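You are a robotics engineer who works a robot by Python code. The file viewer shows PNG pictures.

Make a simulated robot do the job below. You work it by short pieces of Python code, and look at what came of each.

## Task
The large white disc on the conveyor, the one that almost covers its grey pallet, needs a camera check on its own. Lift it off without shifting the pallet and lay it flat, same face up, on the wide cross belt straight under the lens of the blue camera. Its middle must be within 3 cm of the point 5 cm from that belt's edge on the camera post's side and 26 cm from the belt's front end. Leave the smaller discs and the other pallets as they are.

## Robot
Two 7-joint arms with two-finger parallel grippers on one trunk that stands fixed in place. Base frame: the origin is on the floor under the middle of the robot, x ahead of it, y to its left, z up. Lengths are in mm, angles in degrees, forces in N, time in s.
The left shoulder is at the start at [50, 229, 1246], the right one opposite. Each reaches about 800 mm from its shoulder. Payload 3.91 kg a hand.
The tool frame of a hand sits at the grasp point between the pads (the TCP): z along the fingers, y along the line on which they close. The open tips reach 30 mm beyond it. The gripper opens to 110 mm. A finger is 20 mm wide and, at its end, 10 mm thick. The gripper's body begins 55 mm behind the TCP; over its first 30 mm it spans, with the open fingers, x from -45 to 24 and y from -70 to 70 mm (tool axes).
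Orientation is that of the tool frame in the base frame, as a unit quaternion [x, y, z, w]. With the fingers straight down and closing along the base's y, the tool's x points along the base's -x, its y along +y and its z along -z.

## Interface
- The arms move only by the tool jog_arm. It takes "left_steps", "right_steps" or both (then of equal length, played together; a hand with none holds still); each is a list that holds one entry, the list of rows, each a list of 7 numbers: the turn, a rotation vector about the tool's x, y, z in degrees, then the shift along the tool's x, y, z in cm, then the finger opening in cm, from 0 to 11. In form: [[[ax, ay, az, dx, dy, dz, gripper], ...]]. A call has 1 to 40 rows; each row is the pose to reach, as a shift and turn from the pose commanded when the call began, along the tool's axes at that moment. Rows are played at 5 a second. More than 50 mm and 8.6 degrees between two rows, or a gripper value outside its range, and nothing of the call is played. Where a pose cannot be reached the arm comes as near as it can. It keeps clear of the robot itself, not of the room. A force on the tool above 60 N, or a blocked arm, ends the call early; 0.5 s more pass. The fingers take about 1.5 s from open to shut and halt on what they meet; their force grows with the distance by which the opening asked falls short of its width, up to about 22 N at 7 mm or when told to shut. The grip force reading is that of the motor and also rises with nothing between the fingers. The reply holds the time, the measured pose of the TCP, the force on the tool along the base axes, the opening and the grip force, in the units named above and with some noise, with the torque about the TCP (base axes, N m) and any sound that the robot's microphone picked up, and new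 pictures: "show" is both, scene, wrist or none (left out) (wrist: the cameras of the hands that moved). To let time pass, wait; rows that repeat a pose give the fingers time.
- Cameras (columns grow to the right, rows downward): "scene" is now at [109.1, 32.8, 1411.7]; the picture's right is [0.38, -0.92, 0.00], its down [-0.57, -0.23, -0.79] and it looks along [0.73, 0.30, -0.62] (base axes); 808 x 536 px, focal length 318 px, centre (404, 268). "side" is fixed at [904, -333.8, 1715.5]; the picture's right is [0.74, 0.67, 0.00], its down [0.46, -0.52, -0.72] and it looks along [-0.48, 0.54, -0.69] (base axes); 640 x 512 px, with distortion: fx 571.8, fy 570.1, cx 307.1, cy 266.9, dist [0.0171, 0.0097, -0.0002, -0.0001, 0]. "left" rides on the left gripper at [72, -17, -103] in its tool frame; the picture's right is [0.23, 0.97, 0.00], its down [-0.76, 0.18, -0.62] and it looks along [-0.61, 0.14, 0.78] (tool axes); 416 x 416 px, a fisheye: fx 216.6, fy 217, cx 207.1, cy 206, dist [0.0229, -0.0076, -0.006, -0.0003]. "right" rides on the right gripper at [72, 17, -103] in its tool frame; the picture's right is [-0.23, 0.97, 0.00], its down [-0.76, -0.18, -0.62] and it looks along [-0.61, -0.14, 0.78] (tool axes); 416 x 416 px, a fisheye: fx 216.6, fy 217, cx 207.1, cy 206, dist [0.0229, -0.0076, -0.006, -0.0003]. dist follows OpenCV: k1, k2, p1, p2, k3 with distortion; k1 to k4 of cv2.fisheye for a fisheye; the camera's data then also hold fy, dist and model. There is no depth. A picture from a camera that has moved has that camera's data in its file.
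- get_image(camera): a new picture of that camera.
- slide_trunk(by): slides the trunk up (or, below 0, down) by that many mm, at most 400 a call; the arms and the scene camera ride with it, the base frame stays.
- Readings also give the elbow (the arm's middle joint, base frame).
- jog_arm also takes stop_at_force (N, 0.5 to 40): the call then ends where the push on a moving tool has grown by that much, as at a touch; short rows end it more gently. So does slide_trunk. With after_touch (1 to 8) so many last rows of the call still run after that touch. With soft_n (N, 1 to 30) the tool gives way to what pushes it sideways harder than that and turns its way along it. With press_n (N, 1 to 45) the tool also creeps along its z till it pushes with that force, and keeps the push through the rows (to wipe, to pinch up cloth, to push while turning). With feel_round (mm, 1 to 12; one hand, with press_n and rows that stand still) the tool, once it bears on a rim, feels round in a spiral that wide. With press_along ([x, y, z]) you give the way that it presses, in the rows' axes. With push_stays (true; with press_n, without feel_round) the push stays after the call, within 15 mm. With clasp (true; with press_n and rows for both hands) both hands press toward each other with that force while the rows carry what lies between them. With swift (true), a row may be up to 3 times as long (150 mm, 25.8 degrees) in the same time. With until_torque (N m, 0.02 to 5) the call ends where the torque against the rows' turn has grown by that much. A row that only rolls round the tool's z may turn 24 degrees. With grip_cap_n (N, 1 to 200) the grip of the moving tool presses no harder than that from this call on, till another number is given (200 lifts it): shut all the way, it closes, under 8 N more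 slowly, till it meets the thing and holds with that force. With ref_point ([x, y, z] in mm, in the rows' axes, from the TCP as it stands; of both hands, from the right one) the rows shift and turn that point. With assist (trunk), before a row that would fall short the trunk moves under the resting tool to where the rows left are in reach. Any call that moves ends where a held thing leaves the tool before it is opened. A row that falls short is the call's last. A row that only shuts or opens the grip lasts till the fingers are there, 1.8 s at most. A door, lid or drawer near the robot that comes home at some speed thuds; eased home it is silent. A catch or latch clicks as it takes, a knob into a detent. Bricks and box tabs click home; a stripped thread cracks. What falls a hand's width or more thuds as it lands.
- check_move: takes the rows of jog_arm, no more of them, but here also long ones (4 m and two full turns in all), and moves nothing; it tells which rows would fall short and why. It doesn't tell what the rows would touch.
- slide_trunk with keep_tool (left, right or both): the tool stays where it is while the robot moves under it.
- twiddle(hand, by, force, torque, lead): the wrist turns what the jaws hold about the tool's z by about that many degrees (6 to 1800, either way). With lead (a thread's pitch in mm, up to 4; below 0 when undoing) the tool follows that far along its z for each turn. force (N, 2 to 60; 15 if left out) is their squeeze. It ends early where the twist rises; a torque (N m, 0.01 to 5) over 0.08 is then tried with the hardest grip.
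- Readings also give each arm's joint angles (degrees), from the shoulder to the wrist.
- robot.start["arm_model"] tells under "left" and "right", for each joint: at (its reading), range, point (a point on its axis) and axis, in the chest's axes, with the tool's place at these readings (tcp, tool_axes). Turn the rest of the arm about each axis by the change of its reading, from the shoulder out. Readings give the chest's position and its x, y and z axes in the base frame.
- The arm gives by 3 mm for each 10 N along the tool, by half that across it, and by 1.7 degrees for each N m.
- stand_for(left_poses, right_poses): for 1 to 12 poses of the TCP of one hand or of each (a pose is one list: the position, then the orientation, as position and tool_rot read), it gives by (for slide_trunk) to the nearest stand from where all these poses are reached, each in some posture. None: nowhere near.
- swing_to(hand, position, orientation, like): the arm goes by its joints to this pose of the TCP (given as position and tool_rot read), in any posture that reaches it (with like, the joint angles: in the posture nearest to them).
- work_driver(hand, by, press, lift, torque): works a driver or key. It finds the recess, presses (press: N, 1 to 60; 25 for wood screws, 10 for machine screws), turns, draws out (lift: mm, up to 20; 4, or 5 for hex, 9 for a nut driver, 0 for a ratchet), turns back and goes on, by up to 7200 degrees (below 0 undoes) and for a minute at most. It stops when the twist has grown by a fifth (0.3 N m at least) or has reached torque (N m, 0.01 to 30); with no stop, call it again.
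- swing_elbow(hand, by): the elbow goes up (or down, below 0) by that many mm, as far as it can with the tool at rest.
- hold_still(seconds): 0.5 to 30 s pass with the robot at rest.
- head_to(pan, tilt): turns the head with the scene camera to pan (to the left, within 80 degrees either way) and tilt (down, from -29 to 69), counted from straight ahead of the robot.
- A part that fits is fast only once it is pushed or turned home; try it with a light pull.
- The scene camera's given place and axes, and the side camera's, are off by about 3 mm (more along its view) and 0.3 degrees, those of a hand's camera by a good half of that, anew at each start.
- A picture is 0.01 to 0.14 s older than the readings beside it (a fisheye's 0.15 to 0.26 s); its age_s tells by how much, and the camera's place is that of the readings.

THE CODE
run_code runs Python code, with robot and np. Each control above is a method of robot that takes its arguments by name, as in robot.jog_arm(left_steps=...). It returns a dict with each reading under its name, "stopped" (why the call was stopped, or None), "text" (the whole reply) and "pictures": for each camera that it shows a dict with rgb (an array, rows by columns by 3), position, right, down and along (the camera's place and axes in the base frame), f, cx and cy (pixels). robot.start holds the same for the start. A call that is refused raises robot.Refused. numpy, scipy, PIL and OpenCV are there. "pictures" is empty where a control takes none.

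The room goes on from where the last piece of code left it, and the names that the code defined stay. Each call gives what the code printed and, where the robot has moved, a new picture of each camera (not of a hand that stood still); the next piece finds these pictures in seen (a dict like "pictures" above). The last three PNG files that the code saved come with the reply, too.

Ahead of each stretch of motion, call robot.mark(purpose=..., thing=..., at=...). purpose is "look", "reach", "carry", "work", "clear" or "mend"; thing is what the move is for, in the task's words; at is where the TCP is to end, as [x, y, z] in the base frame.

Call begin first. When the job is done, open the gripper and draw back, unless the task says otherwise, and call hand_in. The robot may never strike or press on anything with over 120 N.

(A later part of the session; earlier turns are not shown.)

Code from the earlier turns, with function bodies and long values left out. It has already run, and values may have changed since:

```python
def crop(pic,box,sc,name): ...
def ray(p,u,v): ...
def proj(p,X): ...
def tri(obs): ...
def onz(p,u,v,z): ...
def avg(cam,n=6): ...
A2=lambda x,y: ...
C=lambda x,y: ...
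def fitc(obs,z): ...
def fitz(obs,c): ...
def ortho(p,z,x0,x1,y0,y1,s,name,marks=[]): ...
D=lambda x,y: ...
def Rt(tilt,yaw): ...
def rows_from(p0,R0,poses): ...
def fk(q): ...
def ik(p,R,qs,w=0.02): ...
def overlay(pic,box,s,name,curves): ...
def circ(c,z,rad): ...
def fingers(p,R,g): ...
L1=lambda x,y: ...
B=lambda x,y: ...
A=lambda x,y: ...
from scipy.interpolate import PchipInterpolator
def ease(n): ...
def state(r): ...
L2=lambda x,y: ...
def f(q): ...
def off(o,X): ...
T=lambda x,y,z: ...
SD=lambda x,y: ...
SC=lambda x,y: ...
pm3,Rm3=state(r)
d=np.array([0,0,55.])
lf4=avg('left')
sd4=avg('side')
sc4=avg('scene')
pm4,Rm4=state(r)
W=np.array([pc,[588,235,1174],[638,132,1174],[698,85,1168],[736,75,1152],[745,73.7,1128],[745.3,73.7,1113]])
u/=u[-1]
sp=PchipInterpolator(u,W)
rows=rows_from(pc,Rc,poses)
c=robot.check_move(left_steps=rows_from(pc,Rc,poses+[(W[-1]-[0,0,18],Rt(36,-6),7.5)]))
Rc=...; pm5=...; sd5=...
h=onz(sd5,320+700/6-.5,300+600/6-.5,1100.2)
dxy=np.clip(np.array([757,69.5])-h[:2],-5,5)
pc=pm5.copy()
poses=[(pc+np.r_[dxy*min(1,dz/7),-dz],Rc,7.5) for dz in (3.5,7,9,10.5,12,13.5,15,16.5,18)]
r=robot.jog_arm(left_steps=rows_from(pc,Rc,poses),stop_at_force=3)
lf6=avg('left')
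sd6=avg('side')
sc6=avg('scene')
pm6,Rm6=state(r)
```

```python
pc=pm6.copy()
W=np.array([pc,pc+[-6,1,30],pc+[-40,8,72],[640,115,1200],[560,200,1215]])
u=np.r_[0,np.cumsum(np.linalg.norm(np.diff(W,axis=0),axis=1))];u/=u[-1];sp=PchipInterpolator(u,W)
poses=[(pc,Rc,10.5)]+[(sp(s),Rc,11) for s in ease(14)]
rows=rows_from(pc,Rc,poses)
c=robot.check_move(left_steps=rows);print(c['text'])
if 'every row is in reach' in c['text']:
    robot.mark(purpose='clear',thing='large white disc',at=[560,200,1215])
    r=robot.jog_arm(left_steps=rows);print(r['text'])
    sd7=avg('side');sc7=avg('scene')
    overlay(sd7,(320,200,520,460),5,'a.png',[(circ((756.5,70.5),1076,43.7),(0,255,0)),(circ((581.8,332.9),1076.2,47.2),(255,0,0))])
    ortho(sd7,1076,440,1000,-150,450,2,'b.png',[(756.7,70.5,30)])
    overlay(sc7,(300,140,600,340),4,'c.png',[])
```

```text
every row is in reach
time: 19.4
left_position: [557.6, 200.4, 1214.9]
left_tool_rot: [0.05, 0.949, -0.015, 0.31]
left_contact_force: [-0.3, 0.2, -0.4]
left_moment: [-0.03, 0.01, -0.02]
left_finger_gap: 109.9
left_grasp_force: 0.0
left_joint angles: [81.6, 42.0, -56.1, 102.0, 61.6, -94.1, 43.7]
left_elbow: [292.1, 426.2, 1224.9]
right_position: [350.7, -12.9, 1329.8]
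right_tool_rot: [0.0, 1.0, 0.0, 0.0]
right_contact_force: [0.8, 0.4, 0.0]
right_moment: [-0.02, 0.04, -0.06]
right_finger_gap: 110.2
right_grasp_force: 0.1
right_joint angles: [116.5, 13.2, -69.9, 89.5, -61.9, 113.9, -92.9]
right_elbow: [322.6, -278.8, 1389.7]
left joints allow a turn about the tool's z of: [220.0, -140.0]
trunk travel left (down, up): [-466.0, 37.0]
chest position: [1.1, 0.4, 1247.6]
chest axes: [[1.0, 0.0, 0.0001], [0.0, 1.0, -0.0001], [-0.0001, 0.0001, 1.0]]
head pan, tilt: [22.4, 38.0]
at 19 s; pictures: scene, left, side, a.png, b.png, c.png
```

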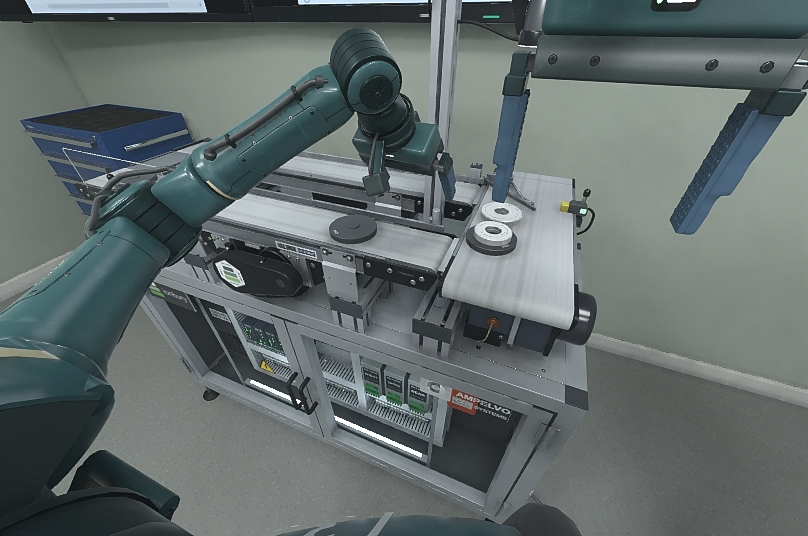

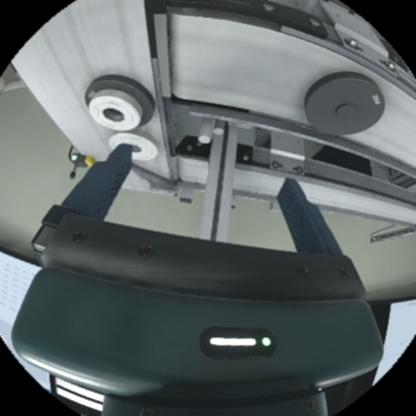

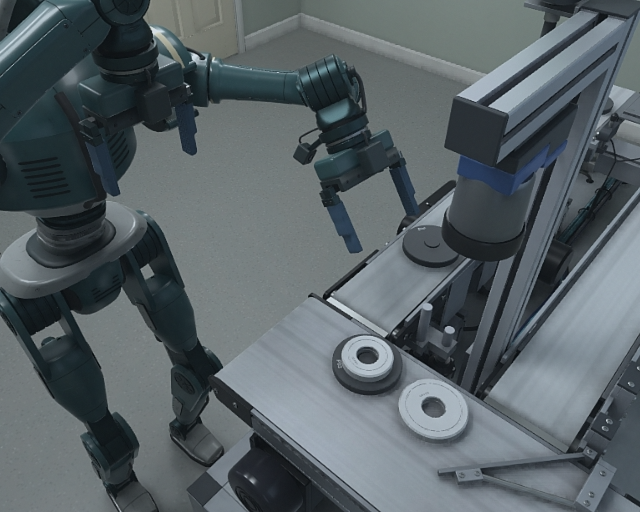

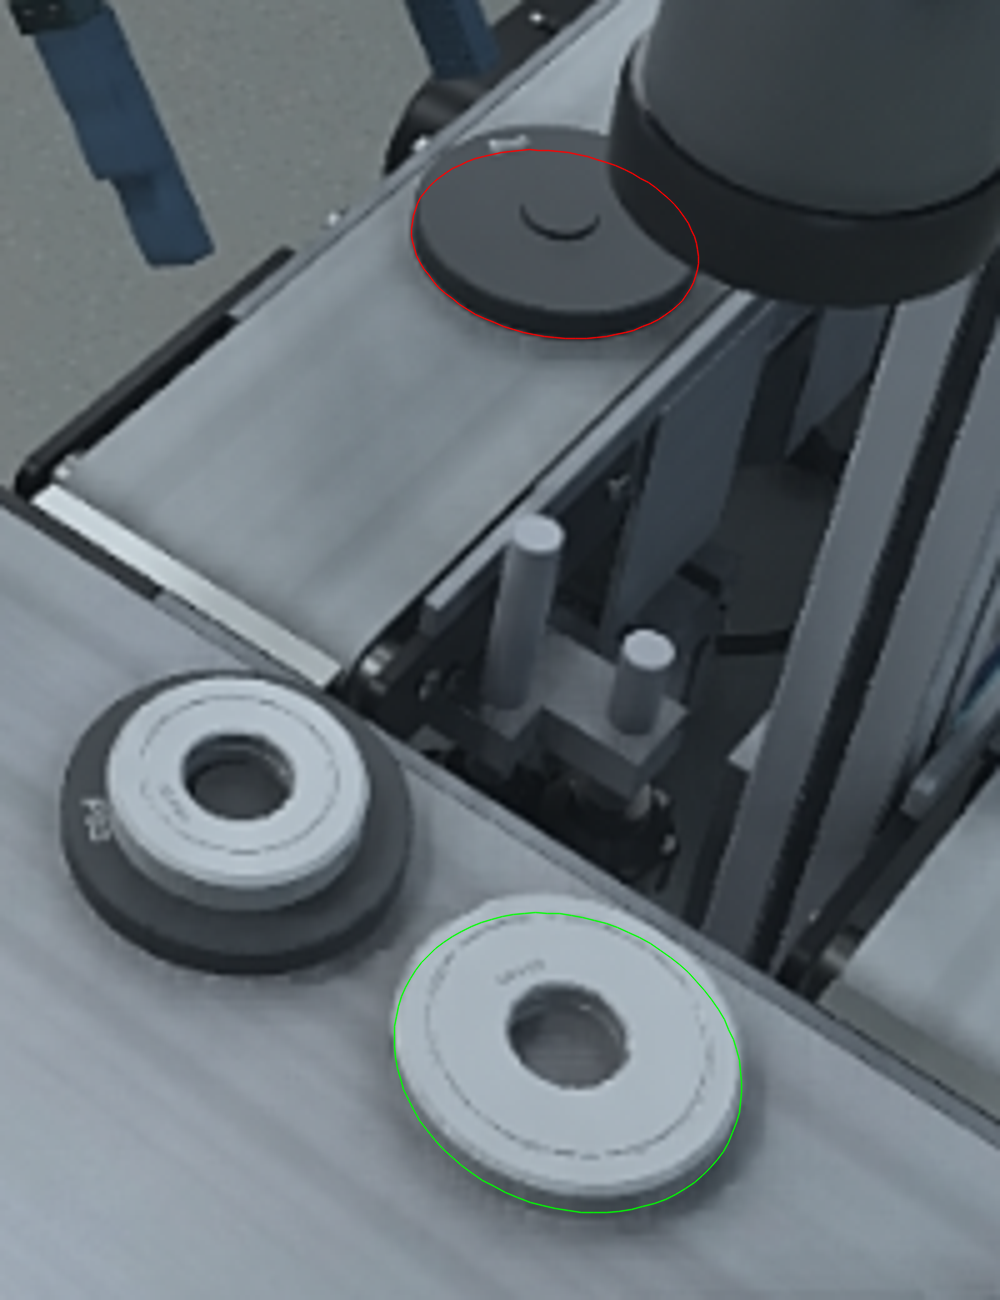

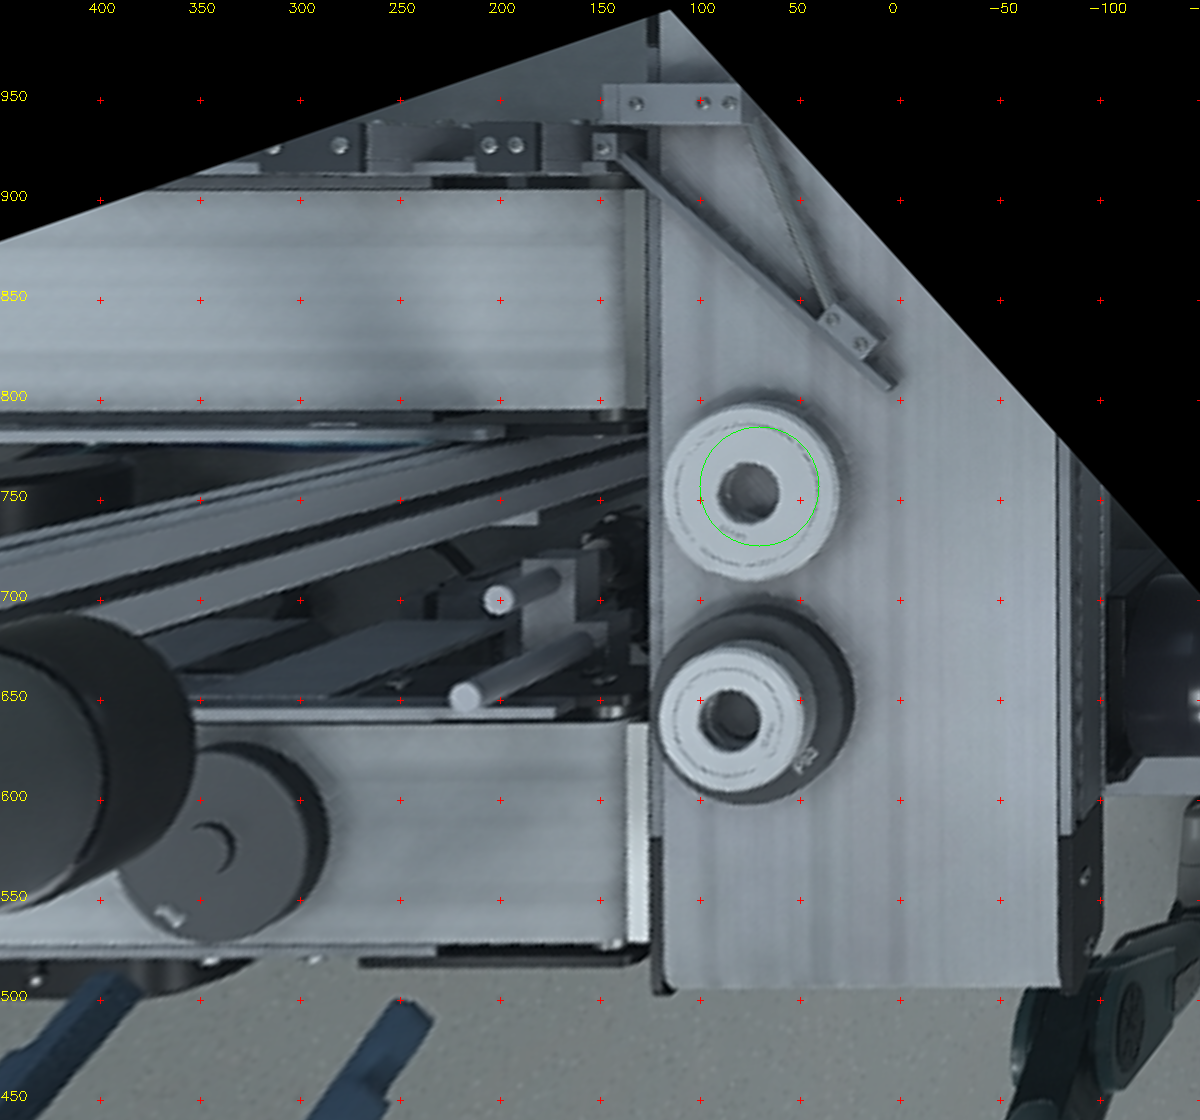

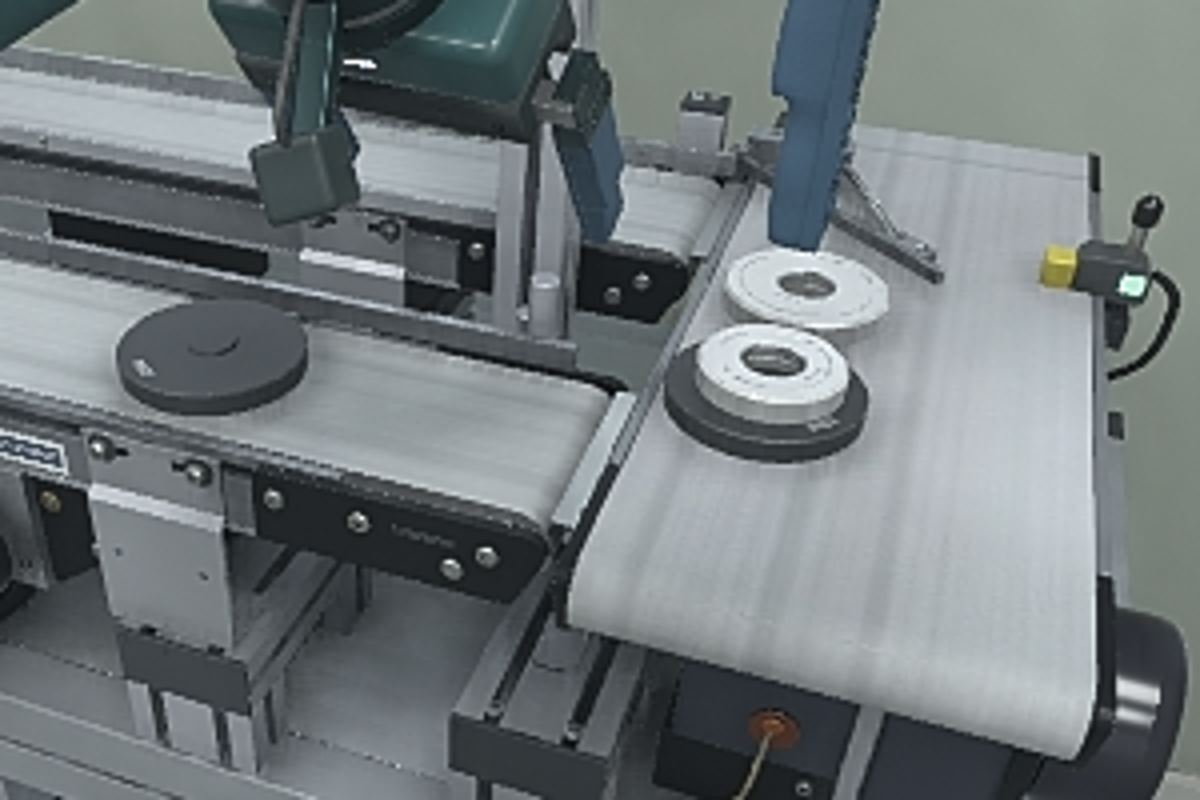

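Request:
hand_in()

```text
Handed in.
```

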